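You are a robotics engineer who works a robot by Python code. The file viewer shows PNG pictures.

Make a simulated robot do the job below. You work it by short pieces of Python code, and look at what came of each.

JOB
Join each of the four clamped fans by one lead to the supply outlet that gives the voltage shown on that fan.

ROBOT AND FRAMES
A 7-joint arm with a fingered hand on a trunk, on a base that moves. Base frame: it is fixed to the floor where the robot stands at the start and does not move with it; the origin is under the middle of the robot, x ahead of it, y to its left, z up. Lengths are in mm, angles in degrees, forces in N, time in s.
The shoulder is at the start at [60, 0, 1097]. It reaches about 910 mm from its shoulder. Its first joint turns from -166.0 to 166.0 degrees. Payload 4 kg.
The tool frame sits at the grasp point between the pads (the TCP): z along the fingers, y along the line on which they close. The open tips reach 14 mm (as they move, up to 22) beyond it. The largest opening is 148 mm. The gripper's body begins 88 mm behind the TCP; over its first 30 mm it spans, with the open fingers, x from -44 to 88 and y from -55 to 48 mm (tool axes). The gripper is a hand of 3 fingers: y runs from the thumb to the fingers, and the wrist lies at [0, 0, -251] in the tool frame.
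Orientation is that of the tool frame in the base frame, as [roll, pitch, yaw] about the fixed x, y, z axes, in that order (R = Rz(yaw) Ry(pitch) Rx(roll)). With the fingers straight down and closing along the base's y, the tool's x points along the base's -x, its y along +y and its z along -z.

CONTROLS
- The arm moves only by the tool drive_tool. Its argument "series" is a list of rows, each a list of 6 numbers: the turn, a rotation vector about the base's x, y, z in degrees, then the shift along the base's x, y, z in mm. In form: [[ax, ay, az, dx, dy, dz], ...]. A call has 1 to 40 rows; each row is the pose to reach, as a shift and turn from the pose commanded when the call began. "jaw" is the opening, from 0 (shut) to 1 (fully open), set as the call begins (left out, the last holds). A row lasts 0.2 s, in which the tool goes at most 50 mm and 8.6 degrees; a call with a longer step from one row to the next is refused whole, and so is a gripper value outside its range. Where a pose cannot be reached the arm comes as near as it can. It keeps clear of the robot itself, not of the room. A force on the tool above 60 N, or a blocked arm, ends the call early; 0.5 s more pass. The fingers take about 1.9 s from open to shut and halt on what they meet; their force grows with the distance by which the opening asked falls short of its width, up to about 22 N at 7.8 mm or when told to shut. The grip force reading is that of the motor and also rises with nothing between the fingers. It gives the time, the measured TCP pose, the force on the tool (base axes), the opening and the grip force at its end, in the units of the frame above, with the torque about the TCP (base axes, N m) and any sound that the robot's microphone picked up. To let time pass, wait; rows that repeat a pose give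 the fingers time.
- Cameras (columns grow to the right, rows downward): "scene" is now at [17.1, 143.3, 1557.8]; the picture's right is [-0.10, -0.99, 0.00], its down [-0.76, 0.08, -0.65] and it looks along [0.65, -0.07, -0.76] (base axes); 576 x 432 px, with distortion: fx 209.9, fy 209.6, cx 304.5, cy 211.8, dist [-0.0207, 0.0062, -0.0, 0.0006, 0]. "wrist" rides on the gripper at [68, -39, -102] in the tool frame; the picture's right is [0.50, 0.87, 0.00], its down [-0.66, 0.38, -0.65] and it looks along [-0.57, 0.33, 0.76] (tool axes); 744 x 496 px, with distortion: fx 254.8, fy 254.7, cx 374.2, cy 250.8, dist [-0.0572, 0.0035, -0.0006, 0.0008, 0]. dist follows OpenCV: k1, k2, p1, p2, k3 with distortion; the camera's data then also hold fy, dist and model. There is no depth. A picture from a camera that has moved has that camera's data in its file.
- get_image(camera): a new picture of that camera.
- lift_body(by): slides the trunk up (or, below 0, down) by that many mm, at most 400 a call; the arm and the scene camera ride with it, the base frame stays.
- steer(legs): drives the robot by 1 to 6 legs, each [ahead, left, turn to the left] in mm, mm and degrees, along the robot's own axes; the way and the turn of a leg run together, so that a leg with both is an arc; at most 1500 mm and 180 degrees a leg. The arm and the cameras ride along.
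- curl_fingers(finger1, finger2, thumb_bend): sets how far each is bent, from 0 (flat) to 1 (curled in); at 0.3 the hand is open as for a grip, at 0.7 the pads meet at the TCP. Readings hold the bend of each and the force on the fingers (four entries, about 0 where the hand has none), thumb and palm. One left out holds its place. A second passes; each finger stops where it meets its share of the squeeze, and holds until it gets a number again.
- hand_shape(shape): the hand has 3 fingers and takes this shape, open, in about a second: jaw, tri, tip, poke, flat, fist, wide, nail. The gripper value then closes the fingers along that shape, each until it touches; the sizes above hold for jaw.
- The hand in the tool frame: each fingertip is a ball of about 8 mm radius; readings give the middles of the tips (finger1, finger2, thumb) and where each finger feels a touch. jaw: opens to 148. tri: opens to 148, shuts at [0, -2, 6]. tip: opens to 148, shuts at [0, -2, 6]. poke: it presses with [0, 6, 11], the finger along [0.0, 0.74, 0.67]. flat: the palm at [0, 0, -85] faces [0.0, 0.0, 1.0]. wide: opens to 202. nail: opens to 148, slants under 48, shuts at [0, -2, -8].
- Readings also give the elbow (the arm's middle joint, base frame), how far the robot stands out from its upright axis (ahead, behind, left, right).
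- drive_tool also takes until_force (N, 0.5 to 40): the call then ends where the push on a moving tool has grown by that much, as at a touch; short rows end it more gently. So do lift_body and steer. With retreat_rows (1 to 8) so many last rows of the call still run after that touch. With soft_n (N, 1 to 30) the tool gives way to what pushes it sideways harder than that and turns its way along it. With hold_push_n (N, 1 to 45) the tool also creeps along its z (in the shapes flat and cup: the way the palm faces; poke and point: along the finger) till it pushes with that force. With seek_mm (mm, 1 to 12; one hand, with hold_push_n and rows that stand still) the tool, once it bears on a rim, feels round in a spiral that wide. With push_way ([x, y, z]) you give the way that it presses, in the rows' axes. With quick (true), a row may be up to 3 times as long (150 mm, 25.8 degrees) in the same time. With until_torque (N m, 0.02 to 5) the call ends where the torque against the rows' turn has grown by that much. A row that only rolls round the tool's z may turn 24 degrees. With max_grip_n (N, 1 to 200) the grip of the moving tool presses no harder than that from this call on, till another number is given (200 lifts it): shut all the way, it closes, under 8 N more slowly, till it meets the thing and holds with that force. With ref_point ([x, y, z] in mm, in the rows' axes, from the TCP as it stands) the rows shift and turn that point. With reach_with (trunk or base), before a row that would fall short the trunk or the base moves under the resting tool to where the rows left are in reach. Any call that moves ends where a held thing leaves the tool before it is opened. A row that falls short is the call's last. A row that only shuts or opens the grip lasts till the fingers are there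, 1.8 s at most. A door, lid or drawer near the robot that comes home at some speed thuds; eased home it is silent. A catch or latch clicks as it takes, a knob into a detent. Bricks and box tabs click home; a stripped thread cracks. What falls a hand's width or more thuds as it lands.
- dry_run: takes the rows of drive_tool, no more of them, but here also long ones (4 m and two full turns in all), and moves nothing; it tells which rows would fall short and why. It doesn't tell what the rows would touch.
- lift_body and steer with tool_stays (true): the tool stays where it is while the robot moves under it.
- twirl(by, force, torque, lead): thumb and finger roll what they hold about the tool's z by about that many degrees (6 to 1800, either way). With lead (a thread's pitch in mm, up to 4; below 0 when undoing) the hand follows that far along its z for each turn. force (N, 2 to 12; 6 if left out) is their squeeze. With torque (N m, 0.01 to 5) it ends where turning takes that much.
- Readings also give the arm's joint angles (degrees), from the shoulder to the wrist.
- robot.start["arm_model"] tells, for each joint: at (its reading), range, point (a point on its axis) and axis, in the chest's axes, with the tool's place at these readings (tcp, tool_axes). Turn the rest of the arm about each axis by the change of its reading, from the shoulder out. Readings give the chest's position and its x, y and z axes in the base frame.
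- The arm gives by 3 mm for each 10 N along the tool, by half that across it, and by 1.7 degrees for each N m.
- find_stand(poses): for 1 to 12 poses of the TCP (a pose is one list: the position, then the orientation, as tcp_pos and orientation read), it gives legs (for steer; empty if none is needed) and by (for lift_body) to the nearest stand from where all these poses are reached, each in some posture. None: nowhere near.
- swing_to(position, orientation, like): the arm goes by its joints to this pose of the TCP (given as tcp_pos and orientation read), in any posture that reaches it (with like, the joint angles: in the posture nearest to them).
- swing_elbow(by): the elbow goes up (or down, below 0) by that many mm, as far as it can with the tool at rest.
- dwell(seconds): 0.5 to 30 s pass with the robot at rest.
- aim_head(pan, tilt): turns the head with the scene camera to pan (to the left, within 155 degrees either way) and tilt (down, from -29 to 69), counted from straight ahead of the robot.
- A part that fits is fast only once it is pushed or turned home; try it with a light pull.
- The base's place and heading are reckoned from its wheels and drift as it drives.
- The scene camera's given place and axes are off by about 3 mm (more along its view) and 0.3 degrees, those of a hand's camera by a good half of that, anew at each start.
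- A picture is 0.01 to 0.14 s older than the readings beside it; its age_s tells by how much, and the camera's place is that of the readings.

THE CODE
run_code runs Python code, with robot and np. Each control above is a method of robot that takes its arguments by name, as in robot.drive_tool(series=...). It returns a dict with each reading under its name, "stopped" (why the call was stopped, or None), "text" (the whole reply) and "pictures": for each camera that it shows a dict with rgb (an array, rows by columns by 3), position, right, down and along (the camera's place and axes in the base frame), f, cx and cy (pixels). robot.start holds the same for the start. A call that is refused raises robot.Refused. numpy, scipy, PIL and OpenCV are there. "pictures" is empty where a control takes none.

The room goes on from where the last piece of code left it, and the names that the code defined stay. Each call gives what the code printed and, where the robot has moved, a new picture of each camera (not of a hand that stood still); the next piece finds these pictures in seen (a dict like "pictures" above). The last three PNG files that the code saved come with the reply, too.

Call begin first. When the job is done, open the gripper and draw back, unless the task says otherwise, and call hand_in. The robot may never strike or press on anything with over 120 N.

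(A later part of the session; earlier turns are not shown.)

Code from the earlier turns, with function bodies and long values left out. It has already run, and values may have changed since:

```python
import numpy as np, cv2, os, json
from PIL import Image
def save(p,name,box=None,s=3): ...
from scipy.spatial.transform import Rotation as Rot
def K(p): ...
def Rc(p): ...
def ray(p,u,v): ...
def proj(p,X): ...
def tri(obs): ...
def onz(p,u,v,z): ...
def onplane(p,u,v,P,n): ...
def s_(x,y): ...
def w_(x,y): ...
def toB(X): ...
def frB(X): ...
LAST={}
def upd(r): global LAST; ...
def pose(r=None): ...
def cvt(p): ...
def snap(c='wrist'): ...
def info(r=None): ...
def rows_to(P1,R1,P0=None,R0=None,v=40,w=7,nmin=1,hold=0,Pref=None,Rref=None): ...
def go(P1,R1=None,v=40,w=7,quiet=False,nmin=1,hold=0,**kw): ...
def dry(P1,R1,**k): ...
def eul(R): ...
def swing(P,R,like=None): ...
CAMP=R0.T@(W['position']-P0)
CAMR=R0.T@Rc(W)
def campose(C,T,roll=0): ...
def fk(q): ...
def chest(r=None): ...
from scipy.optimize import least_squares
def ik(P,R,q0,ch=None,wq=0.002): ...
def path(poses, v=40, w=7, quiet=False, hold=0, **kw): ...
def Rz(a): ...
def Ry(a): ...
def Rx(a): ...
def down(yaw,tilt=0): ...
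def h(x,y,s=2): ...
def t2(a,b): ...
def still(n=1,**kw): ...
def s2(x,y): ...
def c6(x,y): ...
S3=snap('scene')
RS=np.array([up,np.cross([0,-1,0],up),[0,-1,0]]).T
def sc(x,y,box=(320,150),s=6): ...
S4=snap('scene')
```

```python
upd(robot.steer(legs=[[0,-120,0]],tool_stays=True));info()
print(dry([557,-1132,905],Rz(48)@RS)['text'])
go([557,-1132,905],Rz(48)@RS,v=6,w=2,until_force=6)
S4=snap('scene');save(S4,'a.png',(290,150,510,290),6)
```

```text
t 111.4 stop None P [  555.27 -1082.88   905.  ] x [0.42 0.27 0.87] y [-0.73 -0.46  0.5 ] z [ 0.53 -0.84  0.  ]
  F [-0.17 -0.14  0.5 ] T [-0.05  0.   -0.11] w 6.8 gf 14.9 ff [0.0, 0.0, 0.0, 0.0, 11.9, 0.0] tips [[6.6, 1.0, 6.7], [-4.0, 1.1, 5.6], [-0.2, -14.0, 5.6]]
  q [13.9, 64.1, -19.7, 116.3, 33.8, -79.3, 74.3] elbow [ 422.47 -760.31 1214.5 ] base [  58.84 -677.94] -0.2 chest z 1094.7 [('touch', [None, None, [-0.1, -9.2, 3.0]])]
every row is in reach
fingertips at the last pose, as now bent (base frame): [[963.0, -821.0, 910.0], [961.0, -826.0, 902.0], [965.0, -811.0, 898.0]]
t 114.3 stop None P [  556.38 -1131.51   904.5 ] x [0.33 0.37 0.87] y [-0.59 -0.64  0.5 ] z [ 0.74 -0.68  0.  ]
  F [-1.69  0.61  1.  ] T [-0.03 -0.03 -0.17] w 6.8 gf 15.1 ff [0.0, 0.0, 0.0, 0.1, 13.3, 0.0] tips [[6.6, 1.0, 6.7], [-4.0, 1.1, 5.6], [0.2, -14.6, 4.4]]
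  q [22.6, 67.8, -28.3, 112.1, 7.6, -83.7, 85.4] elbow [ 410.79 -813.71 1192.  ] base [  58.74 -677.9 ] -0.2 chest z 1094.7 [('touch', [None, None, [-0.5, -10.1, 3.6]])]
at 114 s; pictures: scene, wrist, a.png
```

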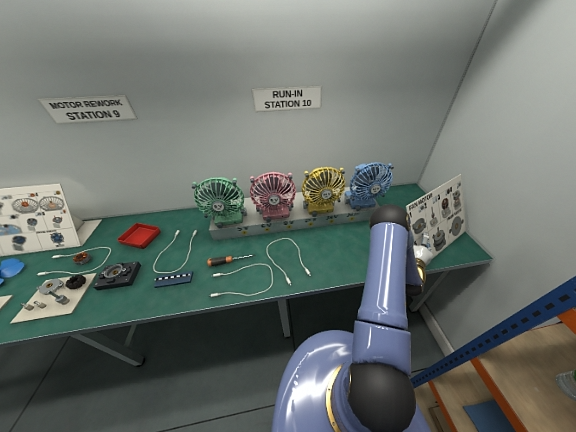

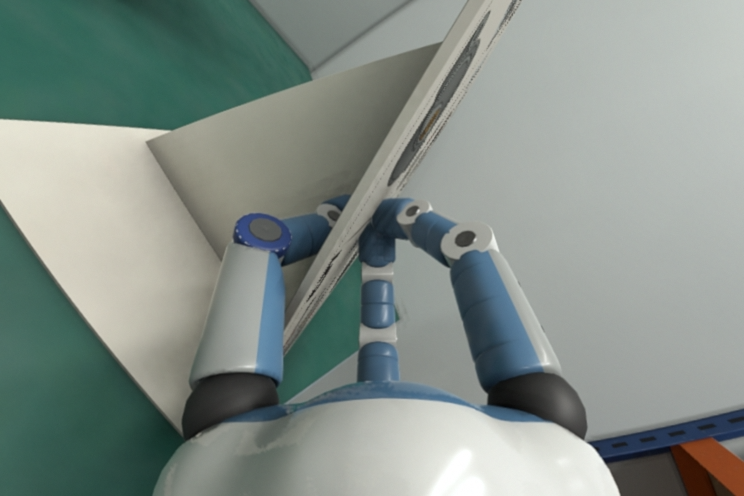

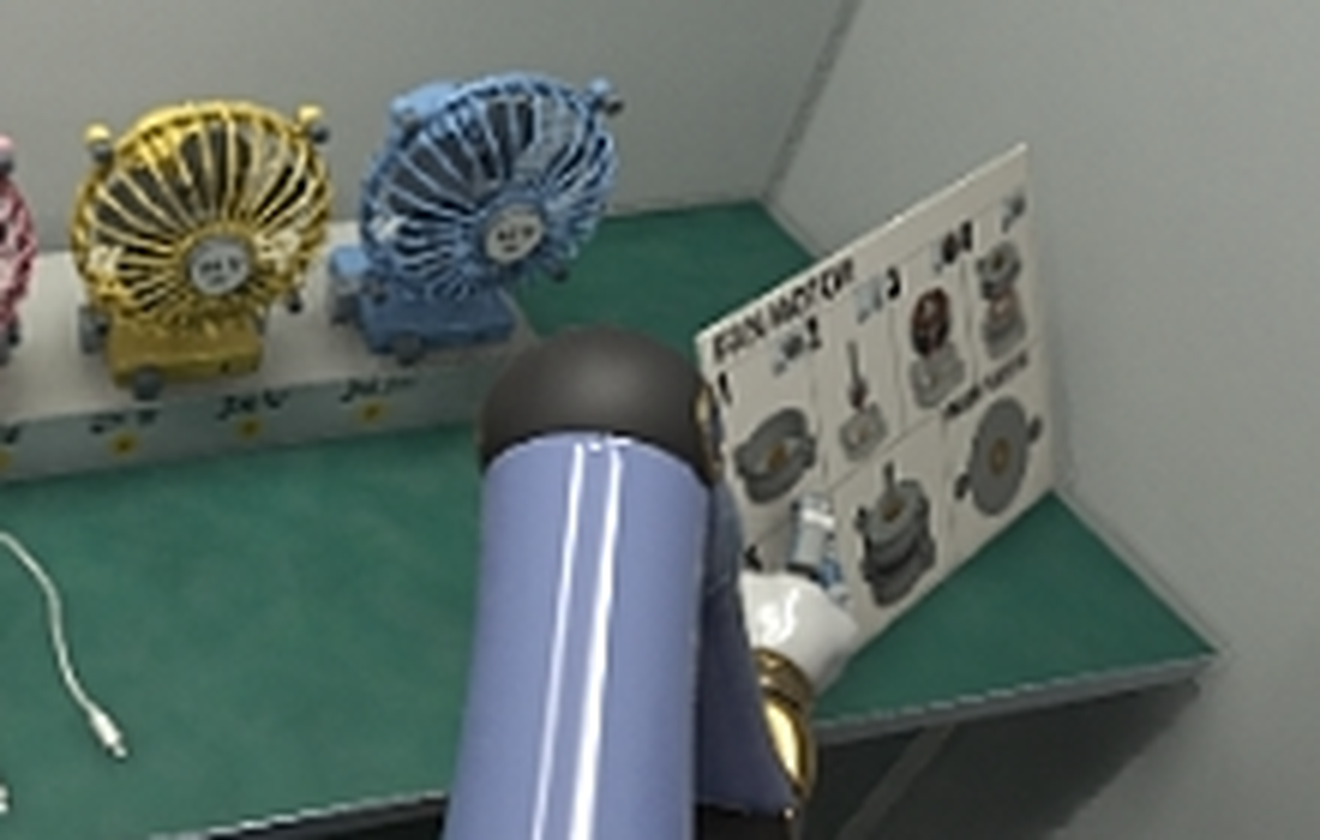

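```python
print('post',onplane(S4,576,287,[0,-1105,0],[0,1,0]),onplane(S4,450,366,[0,-1105,0],[0,1,0]))
print(onz(S4,*sc(1055,490,(290,150)),778),onz(S4,*sc(850,655,(290,150)),778),onz(S4,*sc(1213,652,(290,150)),776))
go([500,-1150,905],Rz(46)@RS,v=5,w=2,until_force=5)
S4=snap('scene');save(S4,'a.png',(290,150,510,290),6)
```

```text
post [  186.12 -1105.    1181.84] [  169.96 -1105.     624.32]
[  651.51 -1481.24   778.  ] [  529.58 -1201.89   778.  ] [  483.14 -1479.51   776.  ]
t 117.4 stop None P [  502.52 -1149.96   904.6 ] x [0.35 0.36 0.87] y [-0.6  -0.63  0.5 ] z [ 0.72 -0.69  0.  ]
  F [ 1.72 -0.3   0.5 ] T [-0.03 -0.04 -0.03] w 6.8 gf 15.1 ff [0.0, 0.0, 0.1, 0.1, 10.7, 0.1] tips [[6.6, 1.0, 6.7], [-3.8, 0.2, 5.5], [0.6, -13.9, 4.5]]
  q [26.5, 69.0, -31.2, 115.9, 4.3, -89.3, 88.9] elbow [ 397.73 -838.47 1189.5 ] base [  58.78 -677.81] -0.2 chest z 1097.4 [('touch', [None, None, [0.3, -9.1, 3.7]])]
at 117 s; pictures: scene, wrist, a.png
```

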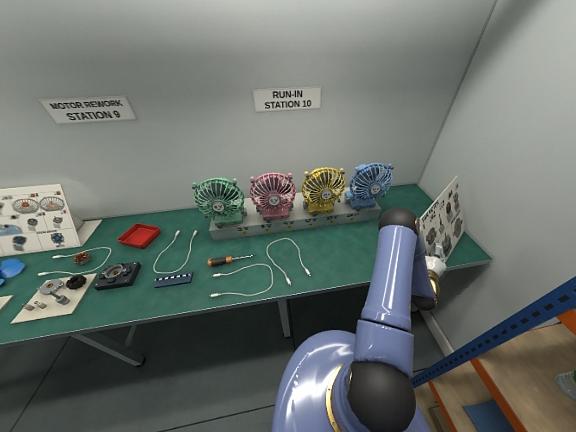

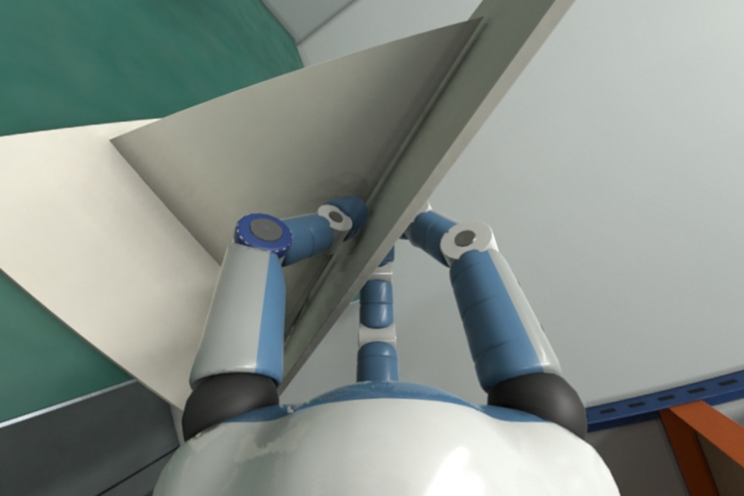

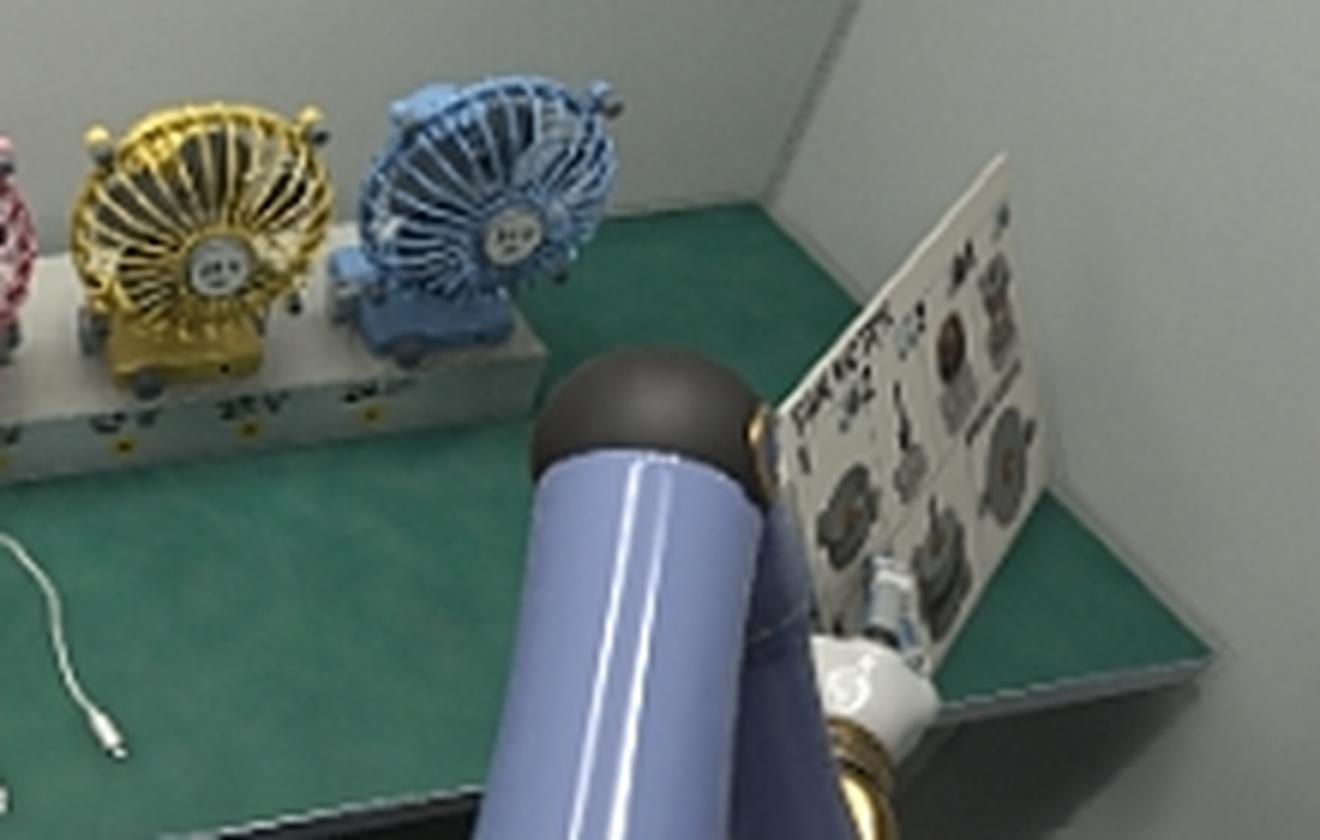

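```python
go(pose()[0],Rz(39)@RS,w=2,quiet=True)
SIGN_PARK=pose()
still(3,jaw=0.4,max_grip_n=200)
P,R=pose(); go(P-R[:,2]*90,R,v=15,until_force=4)
S4=snap('scene');save(S4,'a.png',(290,150,510,290),6)
```

```text
t 124.1 stop None P [  444.92 -1078.54   904.9 ] x [0.39 0.31 0.87] y [-0.67 -0.55  0.5 ] z [ 0.63 -0.78 -0.  ]
  F [-0.08 -0.18  0.3 ] T [-0.02 -0.   -0.01] w 58.4 gf 0.1 ff [0.1, 0.0, 0.1, 0.0, 0.0, 0.0] tips [[33.5, 19.2, 5.7], [-33.3, 19.1, 5.8], [0.4, -37.5, 5.6]]
  q [22.0, 66.5, -25.7, 133.2, 16.5, -99.5, 87.4] elbow [ 407.5  -811.22 1198.8 ] base [  58.74 -677.9 ] -0.2 chest z 1094.2 []
at 124 s; pictures: scene, wrist, a.png
```

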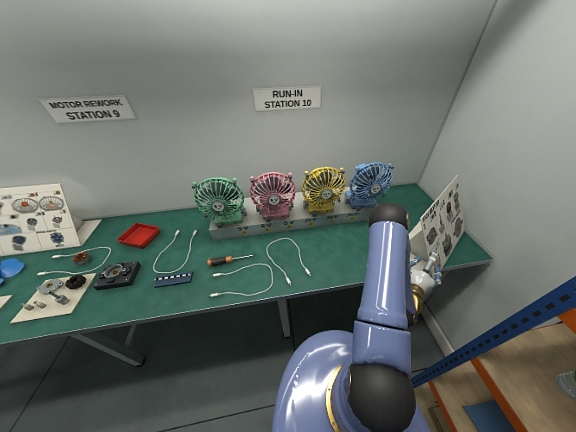

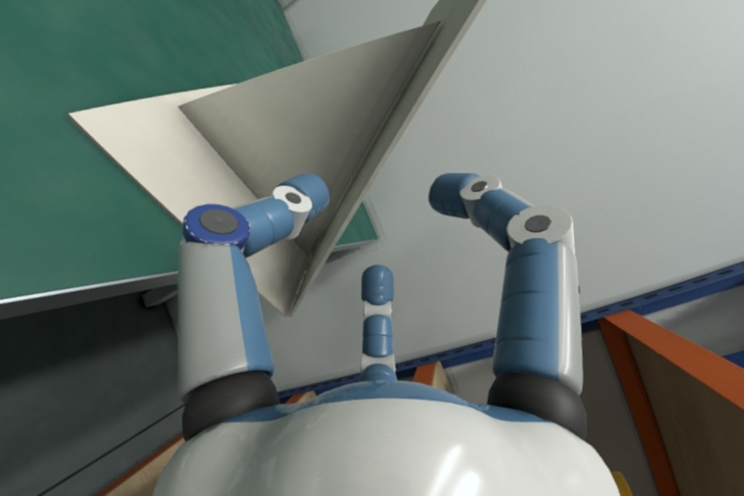

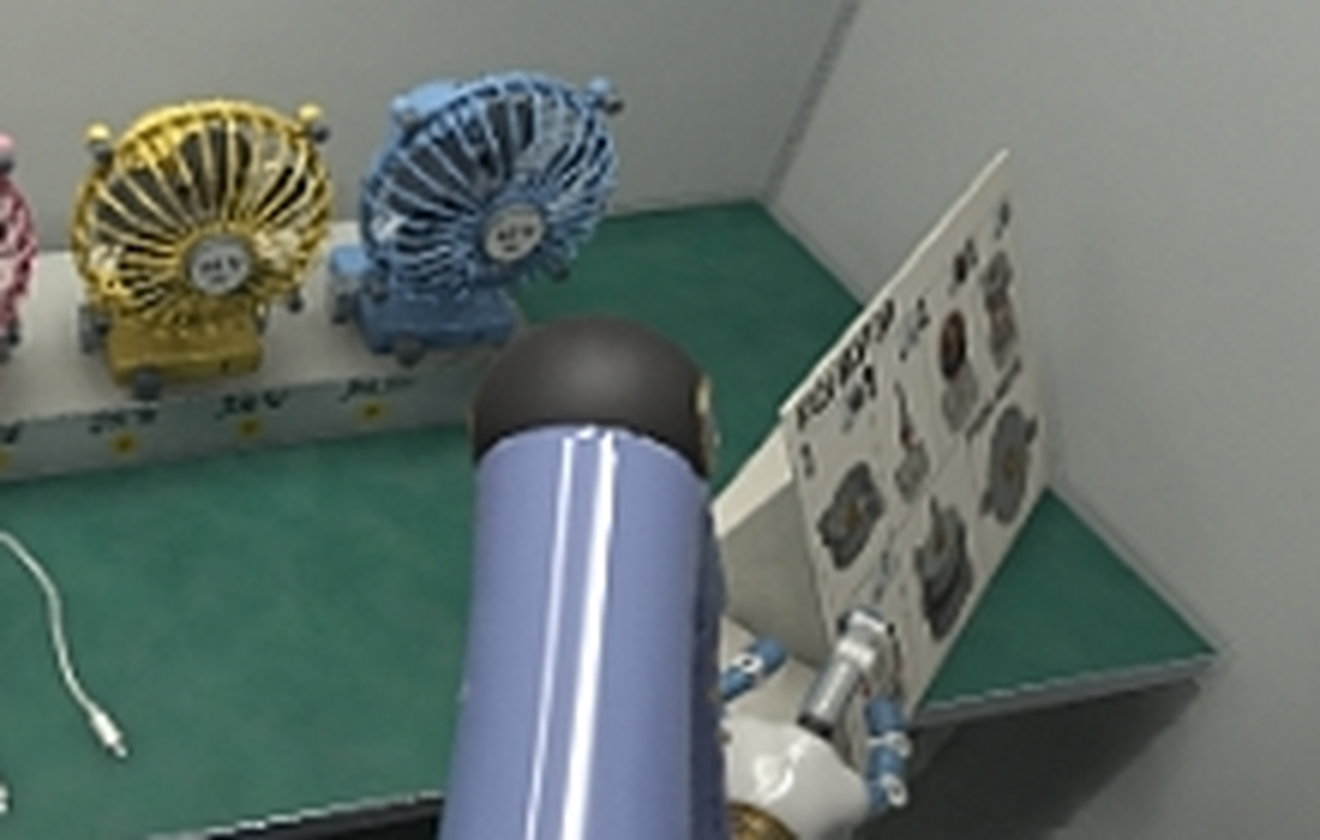

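```python
P,R=pose()
path([([470,-990,920],Rz(25)@RS),([560,-900,960],Rz(45)@RS)],quiet=True,jaw=1.0)
upd(robot.steer(legs=[[-50,0,0]],tool_stays=True))
CAL=[]
for C,T,ro in [([570,-860,1020],[825,-860,850],0),([590,-780,1000],[825,-860,850],-25),([590,-720,960],[825,-740,830],25)]:
    P,R=campose(C,T,ro);print(P,R[:,2],dry(P,R)['text'][:100])
P,R=campose([570,-860,1020],[825,-860,850]);go(P,R);CAL.append(snap());save(CAL[-1],'a.png',(200,120,550,330),4)
```

```text
[ 681.99 -860.56  956.02] [0.99 0.   0.12] every row is in reach
fingertips at the last pose, as now bent (base frame): [[993.0, -588.0, 997.0]
[ 699.36 -813.8   940.56] [ 0.99 -0.05  0.11] every row is in reach
fingertips at the last pose, as now bent (base frame): [[978.0, -522.0, 1005.0
[ 705.68 -734.13  904.74] [ 0.92 -0.35  0.15] every row is in reach
fingertips at the last pose, as now bent (base frame): [[943.0, -478.0, 917.0]
t 130.8 stop None P [ 680.56 -858.98  957.4 ] x [-0.1  -0.5   0.86] y [ 0.06 -0.87 -0.5 ] z [0.99 0.   0.12]
  F [-0.39 -0.16  0.6 ] T [-0.01 -0.02  0.  ] w 146.0 gf 0.0 ff [0.0, 0.0, 0.0, 0.0, 0.0, 0.0] tips [[71.5, 41.0, 6.2], [-70.6, 40.7, 6.4], [-0.5, -81.5, 6.4]]
  q [27.1, 59.3, 0.1, 109.0, -26.9, -86.5, 125.4] elbow [ 341.43 -814.46 1235.5 ] base [   9.27 -676.15] 0.2 chest z 1094.8 []
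at 131 s; pictures: scene, wrist, a.png
```

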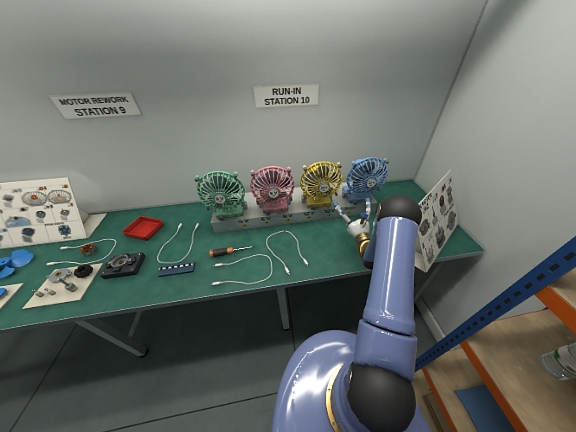

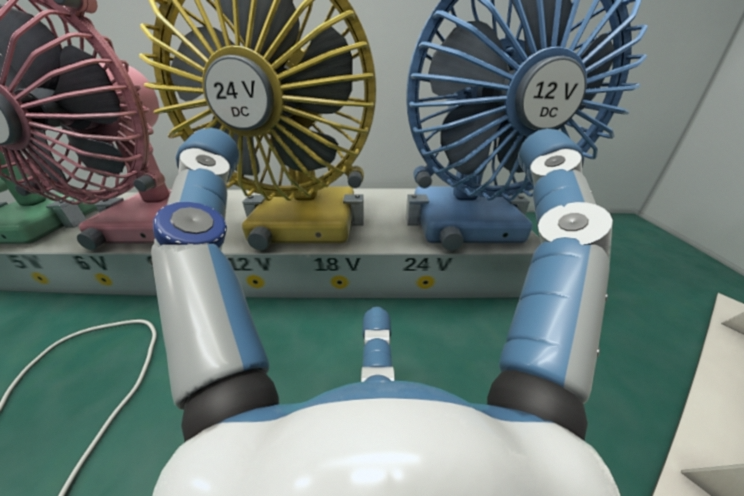

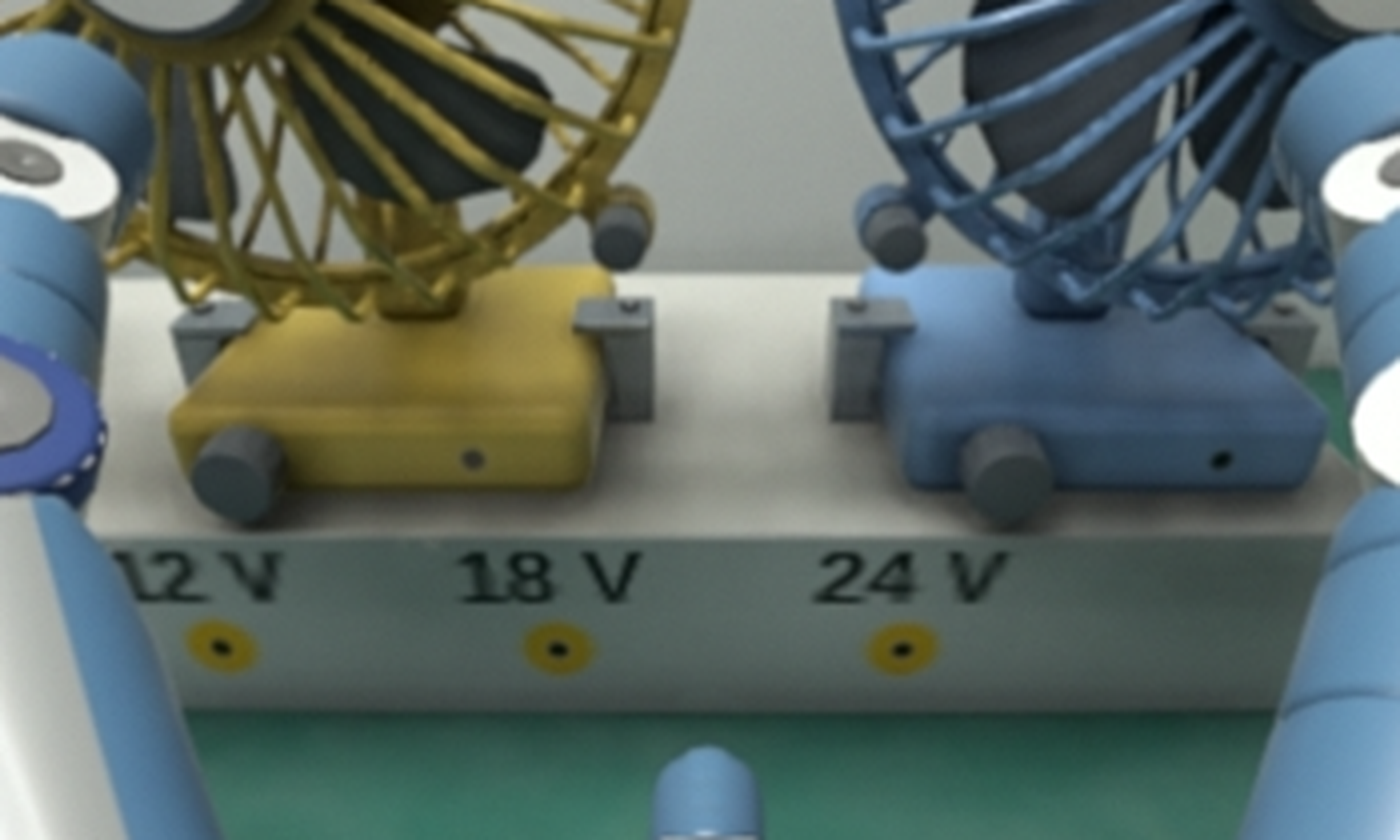

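```python
for C,T,ro in [([590,-790,1000],[825,-860,850],-35),([590,-720,970],[825,-740,830],30),([600,-760,1050],[760,-760,777],0),([600,-860,1000],[790,-800,777],-50),([600,-640,1000],[790,-760,777],45),([560,-640,1100],[825,-640,900],0)]:
    P,R=campose(C,T,ro)
    d=dry(P,R)['text']
    if not d.startswith('every'): print('skip',d[:200]);continue
    r=go(P,R,quiet=True);upd(robot.dwell(seconds=0.5));CAL.append(snap());print(P,R[:,2],toB(LAST['elbow']))
ims=[p['rgb'] for p in CAL[1:]]
while len(ims)<6: ims.append(ims[0]*0)
Image.fromarray(np.vstack([np.hstack(ims[i:i+2]) for i in(0,2,4)])).save('a.png')
```

```text
[ 700.32 -818.02  939.34] [0.99 0.09 0.06] [ 365.77 -769.39 1228.2 ]
[ 703.6  -734.62  910.7 ] [ 0.91 -0.4   0.1 ] [ 384.05 -755.34 1174.6 ]
[ 672.73 -760.56  943.49] [ 0.95  0.   -0.33] [ 299.74 -779.93 1317.  ]
[ 684.18 -826.65  908.14] [ 0.63  0.72 -0.29] [ 324.62 -869.69 1196.4 ]
[ 677.16 -696.64  913.55] [ 0.48 -0.85 -0.21] [ 398.84 -735.44 1102.4 ]
[ 668.06 -640.56 1029.58] [1.   0.   0.06] [ 331.76 -769.35 1300.2 ]
at 150 s; pictures: scene, wrist, a.png
```

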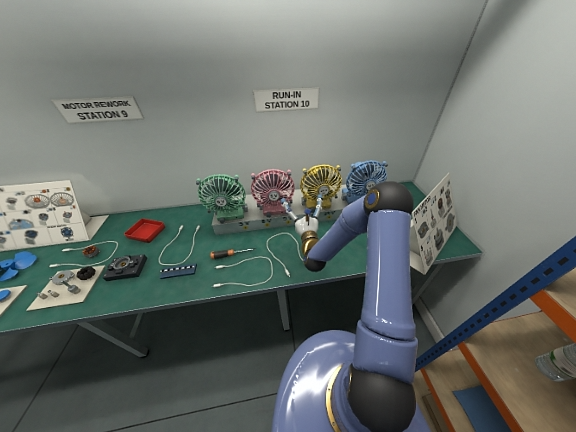

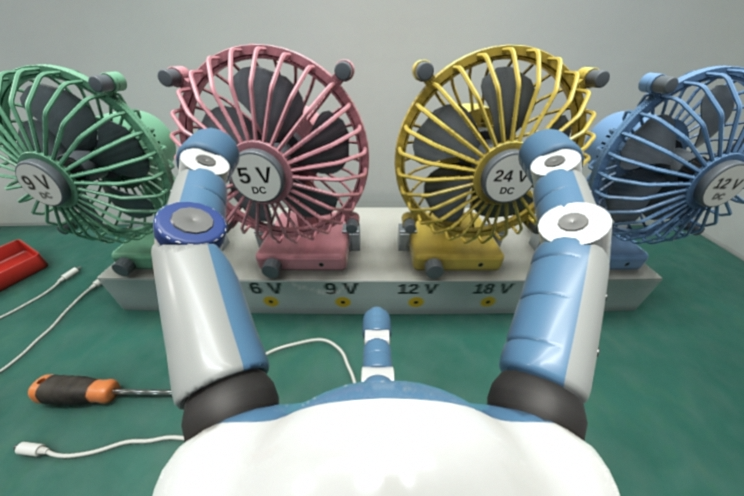

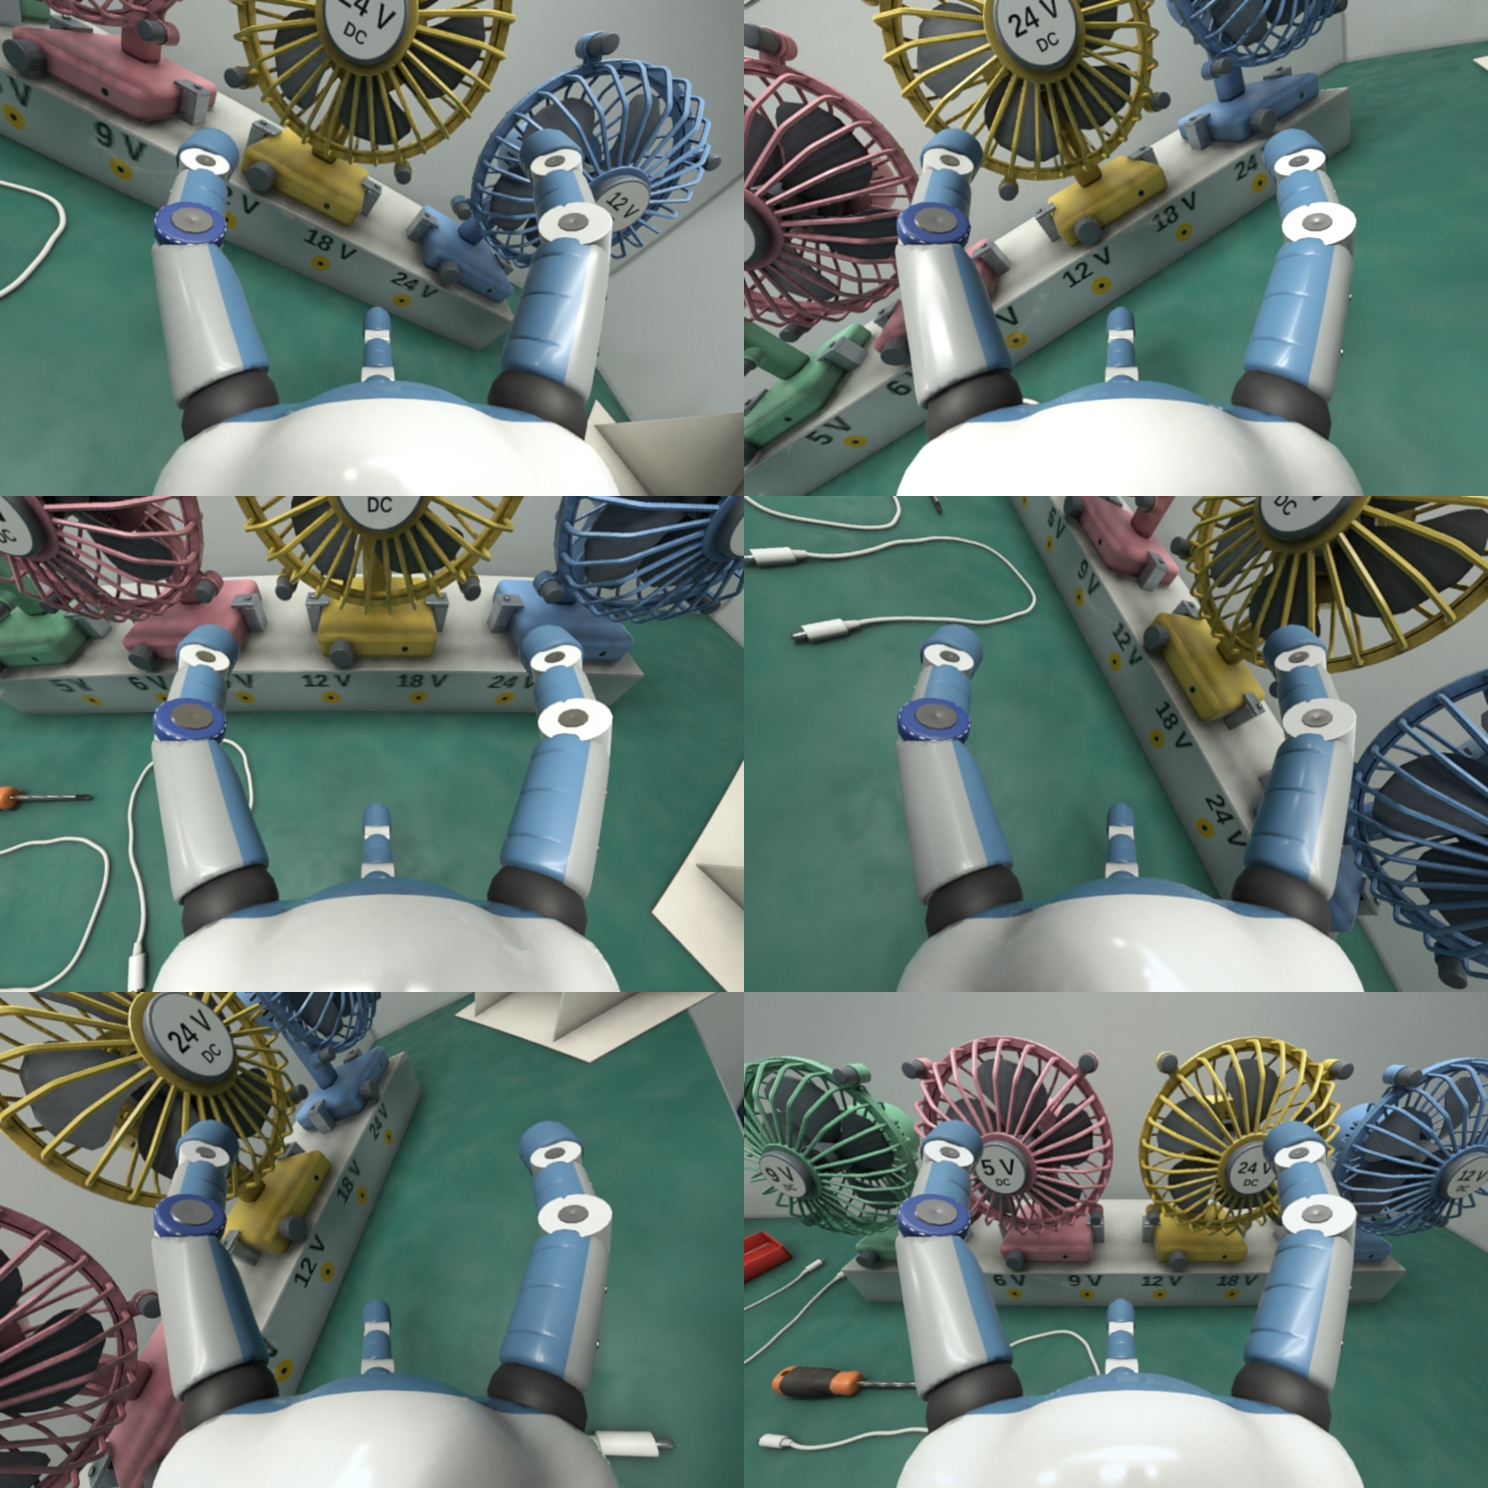

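```python
from scipy import ndimage as ndi
NOM={'5':[822,-379,803],'6':[822,-490.5,803],'9':[822,-602,803],'12':[822,-714,803],'18':[822,-825.5,803],'24':[822,-937,803],
     'G':[837,-346,866],'P':[837,-572,866],'Y':[837,-798,866],'B':[837,-1024,866]}
def det_outlet(p,uv,rad=16):
    im=p['rgb'].astype(float);u,v=[int(round(a)) for a in uv]
    if u<rad or v<rad or u>=im.shape[1]-rad or v>=im.shape[0]-rad: return None
    sub=im[v-rad:v+rad+1,u-rad:u+rad+1]
    yl=(sub[...,0]-sub[...,2])/(sub.sum(2)/3+10)
    m=ndi.binary_fill_holes(yl>0.45);lab,n=ndi.label(m)
    best=None
    for i in range(1,n+1):
        mm=lab==i
        if mm.sum()<25 or mm[0].any() or mm[-1].any() or mm[:,0].any() or mm[:,-1].any(): continue
        inner=ndi.binary_erosion(mm,iterations=1)
        g=sub[...,0]+sub[...,1]; ref=np.percentile(g[inner],75)
        w=np.clip(ref*0.85-g,0,None)*inner
        if w.sum()<=0: continue
        cy,cx=ndi.center_of_mass(w); dy,dx=ndi.center_of_mass(mm)
        if np.hypot(cx-dx,cy-dy)>1.3: continue
        best=np.array([cx+u-rad,cy+v-rad])
    return best
def det_dark(p,uv,rad=8,sig=1.6):
    im=p['rgb'].astype(float).sum(2);u,v=[int(round(a)) for a in uv];R=rad+10
    if u<R or v<R or u>=im.shape[1]-R or v>=im.shape[0]-R: return None
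    sub=np.log(im[v-R:v+R+1,u-R:u+R+1]+20)
    a=ndi.gaussian_filter(sub,sig,order=(2,0));b=ndi.gaussian_filter(sub,sig,order=(0,2));c=ndi.gaussian_filter(sub,sig,order=(1,1))
    d=np.where(a+b>0,a*b-c*c,0)*sig**4; d[:10]=0;d[-10:]=0;d[:,:10]=0;d[:,-10:]=0
    y,x=np.unravel_index(d.argmax(),d.shape)
    if d[y,x]<0.008: return None
    bg=np.median(sub[y-5:y+6,x-5:x+6]); k=int(round(sig*2.2))
    w=np.clip(np.exp(bg)*0.88-np.exp(sub[y-k:y+k+1,x-k:x+k+1]),0,None)
    cy,cx=ndi.center_of_mass(w)
    return np.array([cx+x-k+u-R,cy+y-k+v-R])
OBS=[];tiles=[]
for i,p in enumerate(CAL):
    for k,X in NOM.items():
        if (np.array(X)-p['position'])@p['along']<50: continue
        uv=proj(p,X); d=det_outlet(p,uv,20) if k.isdigit() else det_dark(p,uv)
        if d is not None:
            OBS.append((i,k,d))
            t=cv2.getRectSubPix(p['rgb'],(25,25),(float(d[0]),float(d[1])));t=cv2.resize(t,(125,125),interpolation=cv2.INTER_CUBIC);cv2.circle(t,(62,62),1,(255,0,0),-1);cv2.putText(t,f'{i}{k}',(2,14),0,.5,(255,255,255));tiles.append(t)
while len(tiles)%10: tiles.append(tiles[0]*0)
Image.fromarray(np.vstack([np.hstack(tiles[i:i+10]) for i in range(0,len(tiles),10)])).save('a.png')
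for p in CAL: print(p['R'].T@(p['position']-p['tcp']), np.degrees(Rot.from_matrix(CAMR.T@p['R'].T@Rc(p)).as_rotvec()))
```

```text
[  68.61  -37.25 -101.94] [-0.15 -0.09 -0.02]
[  68.18  -38.22 -102.69] [-0.03 -0.02  0.07]
[  67.1   -39.12 -103.01] [-0.21  0.01 -0.05]
[  67.97  -37.24 -101.72] [-0.17 -0.12 -0.13]
[  69.17  -38.13 -101.6 ] [-0.17 -0.03  0.01]
[ 68.77 -39.2  -99.6 ] [-0.25 -0.2   0.08]
[  67.96  -37.63 -101.96] [-0.12 -0.13  0.04]
at 150 s; pictures: a.png
```

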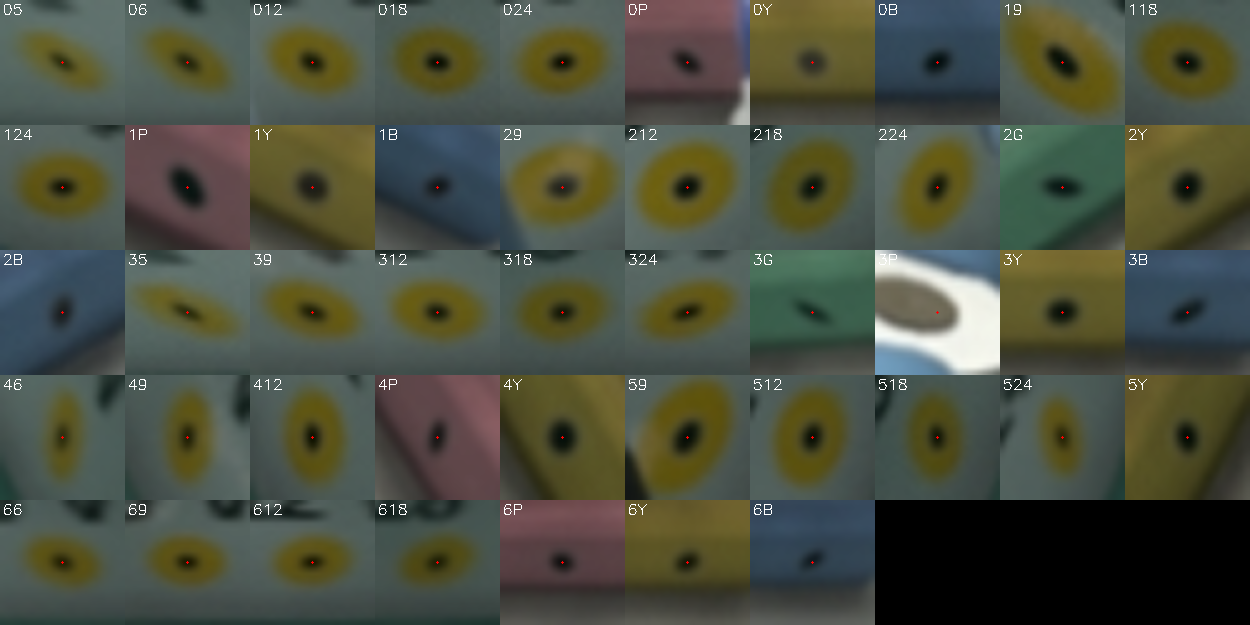

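```python
OBS=[o for o in OBS if not(o[0]==3 and o[1]=='P')]
keys=sorted({o[1] for o in OBS})
def corr(p,x,src='cam'):
    q=dict(p)
    if src=='cam': R=Rc(p);t=p['position']
    else: R=p['R']@CAMR;t=p['tcp']+p['R']@CAMP
    q['position']=t+R@x[:3];R2=R@Rot.from_rotvec(np.radians(x[3:6])).as_matrix()
    q['right'],q['down'],q['along']=R2.T;return q
for src in('cam','tcp'):
    def f(x):
        cs=[corr(p,x,src) for p in CAL];X=dict(zip(keys,x[6:].reshape(-1,3)))
        return np.r_[np.concatenate([proj(cs[i],X[k])-d for i,k,d in OBS]),x[:3]*0.1,x[3:6]*1]
    s=least_squares(f,np.r_[np.zeros(6),np.concatenate([NOM[k] for k in keys])])
    print(src,s.x[:6],'rms',np.sqrt(np.mean(s.fun[:-6]**2)))
    print({k:v for k,v in zip(keys,s.x[6:].reshape(-1,3))})
    res=s.fun[:-6].reshape(-1,2)
    for i in range(len(CAL)): print(i,res[[o[0]==i for o in OBS]].mean(0),res[[o[0]==i for o in OBS]].std(0))
    if src=='cam': XC=s.x[:6];SOCK=dict(zip(keys,s.x[6:].reshape(-1,3)))
```

```text
cam [-1.77  0.33 -4.05  0.1  -0.03 -0.19] rms 0.47028391721339896
{'12': array([ 813.96, -703.2 ,  811.7 ]), '18': array([ 814.88, -812.78,  811.  ]), '24': array([ 815.86, -923.19,  810.34]), '5': array([ 816.23, -370.1 ,  807.65]), '6': array([ 814.32, -483.74,  810.62]), '9': array([ 812.89, -594.24,  812.51]), 'B': array([  831.63, -1016.48,   871.23]), 'G': array([ 829.3 , -340.85,  871.28]), 'P': array([ 829.09, -565.94,  872.54]), 'Y': array([ 829.21, -790.08,  872.75])}
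0 [-0.49 -0.33] [0.29 0.35]
1 [-0.07  0.13] [0.25 0.16]
2 [ 0.29 -0.64] [0.1  0.45]
3 [ 0.28 -0.01] [0.45 0.15]
4 [-0.33  0.36] [0.11 0.24]
5 [0.25 1.03] [0.05 0.03]
6 [-0.01 -0.08] [0.22 0.18]
tcp [-1.14  0.44 -3.06  0.15  0.03  0.06] rms 0.21479143837147374
{'12': array([ 815.01, -702.65,  810.09]), '18': array([ 814.27, -812.3 ,  810.49]), '24': array([ 813.86, -921.88,  810.53]), '5': array([ 816.97, -372.45,  809.69]), '6': array([ 815.21, -483.42,  810.48]), '9': array([ 815.37, -592.81,  810.1 ]), 'B': array([  828.38, -1014.35,   871.51]), 'G': array([ 831.73, -341.86,  872.06]), 'P': array([ 830.05, -565.69,  871.64]), 'Y': array([ 829.9 , -790.23,  871.14])}
0 [0.07 0.01] [0.19 0.18]
1 [-0.11  0.  ] [0.16 0.09]
2 [0.05 0.14] [0.08 0.26]
3 [0.18 0.18] [0.19 0.17]
4 [ 0.04 -0.13] [0.11 0.28]
5 [-0.23 -0.14] [0.15 0.17]
6 [-0.1  -0.19] [0.13 0.12]
at 150 s; pictures: none, as the robot has not moved
```

```python
xt=s.x[:6];SOCK=dict(zip(keys,s.x[6:].reshape(-1,3)))
CAMP0,CAMR0=CAMP.copy(),CAMR.copy()
CAMP=CAMP0+CAMR0@xt[:3];CAMR=Rot.from_matrix(CAMR0).as_matrix()@Rot.from_rotvec(np.radians(xt[3:])).as_matrix();print(CAMP)
def fix(q):
    q['position']=q['tcp']+q['R']@CAMP;q['right'],q['down'],q['along']=(q['R']@CAMR).T;return q
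def snap(c='wrist'):
    r=robot.get_image(camera=c); q=cvt(r['pictures'][c]); q['tcp'],q['R']=pose()
    return fix(q) if c=='wrist' else q
for p in CAL: fix(p)
def overlay(p,curves,name,box=None,s=3):
    box=box or (0,0,p['rgb'].shape[1],p['rgb'].shape[0])
    im=np.array(Image.fromarray(p['rgb']).crop(box).resize((int((box[2]-box[0])*s),int((box[3]-box[1])*s)),Image.BICUBIC))
    for X,col in curves:
        X=np.atleast_2d(X);ok=(X-p['position'])@p['along']>20
        if not ok.any(): continue
        uv=np.atleast_2d(proj(p,X[ok]));uv=(uv-box[:2]+.5)*s-.5
        for a in uv: cv2.circle(im,(int(round(a[0])),int(round(a[1]))),1,col,-1)
    if name: Image.fromarray(im).save(name)
    return im
def circ(c,r,n=120,ax=(1,2)):
    t=np.linspace(0,2*np.pi,n);X=np.tile(np.array(c,float),(n,1));X[:,ax[0]]+=r*np.cos(t);X[:,ax[1]]+=r*np.sin(t);return X
hub,e=tri([(CAL[0],236,98),(CAL[5],189,1048-992),(CAL[2],1036-744,22)]);print(hub,e)
hub=np.array([hub[0],SOCK['Y'][1]+30,hub[2]])
cv=[(circ(hub,24),(255,0,0)),(circ([790,hub[1],hub[2]],95),(0,255,0)),(circ([830,hub[1],hub[2]],102),(0,0,255))]
a=overlay(CAL[5],cv,None,(0,0,372,300),2.2);b=overlay(CAL[0],cv,None,(100,0,472,300),2.2);c=overlay(CAL[4],cv,None,(372,0,744,300),2.2);d=overlay(CAL[2],cv,None,(100,0,472,300),2.2)
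Image.fromarray(np.vstack([np.hstack([a,b]),np.hstack([c,d])])).save('a.png')
```

```text
[  67.29  -40.92 -106.03]
[ 776.86 -757.17 1018.38] [1.58 2.96 3.93]
at 150 s; pictures: a.png
```

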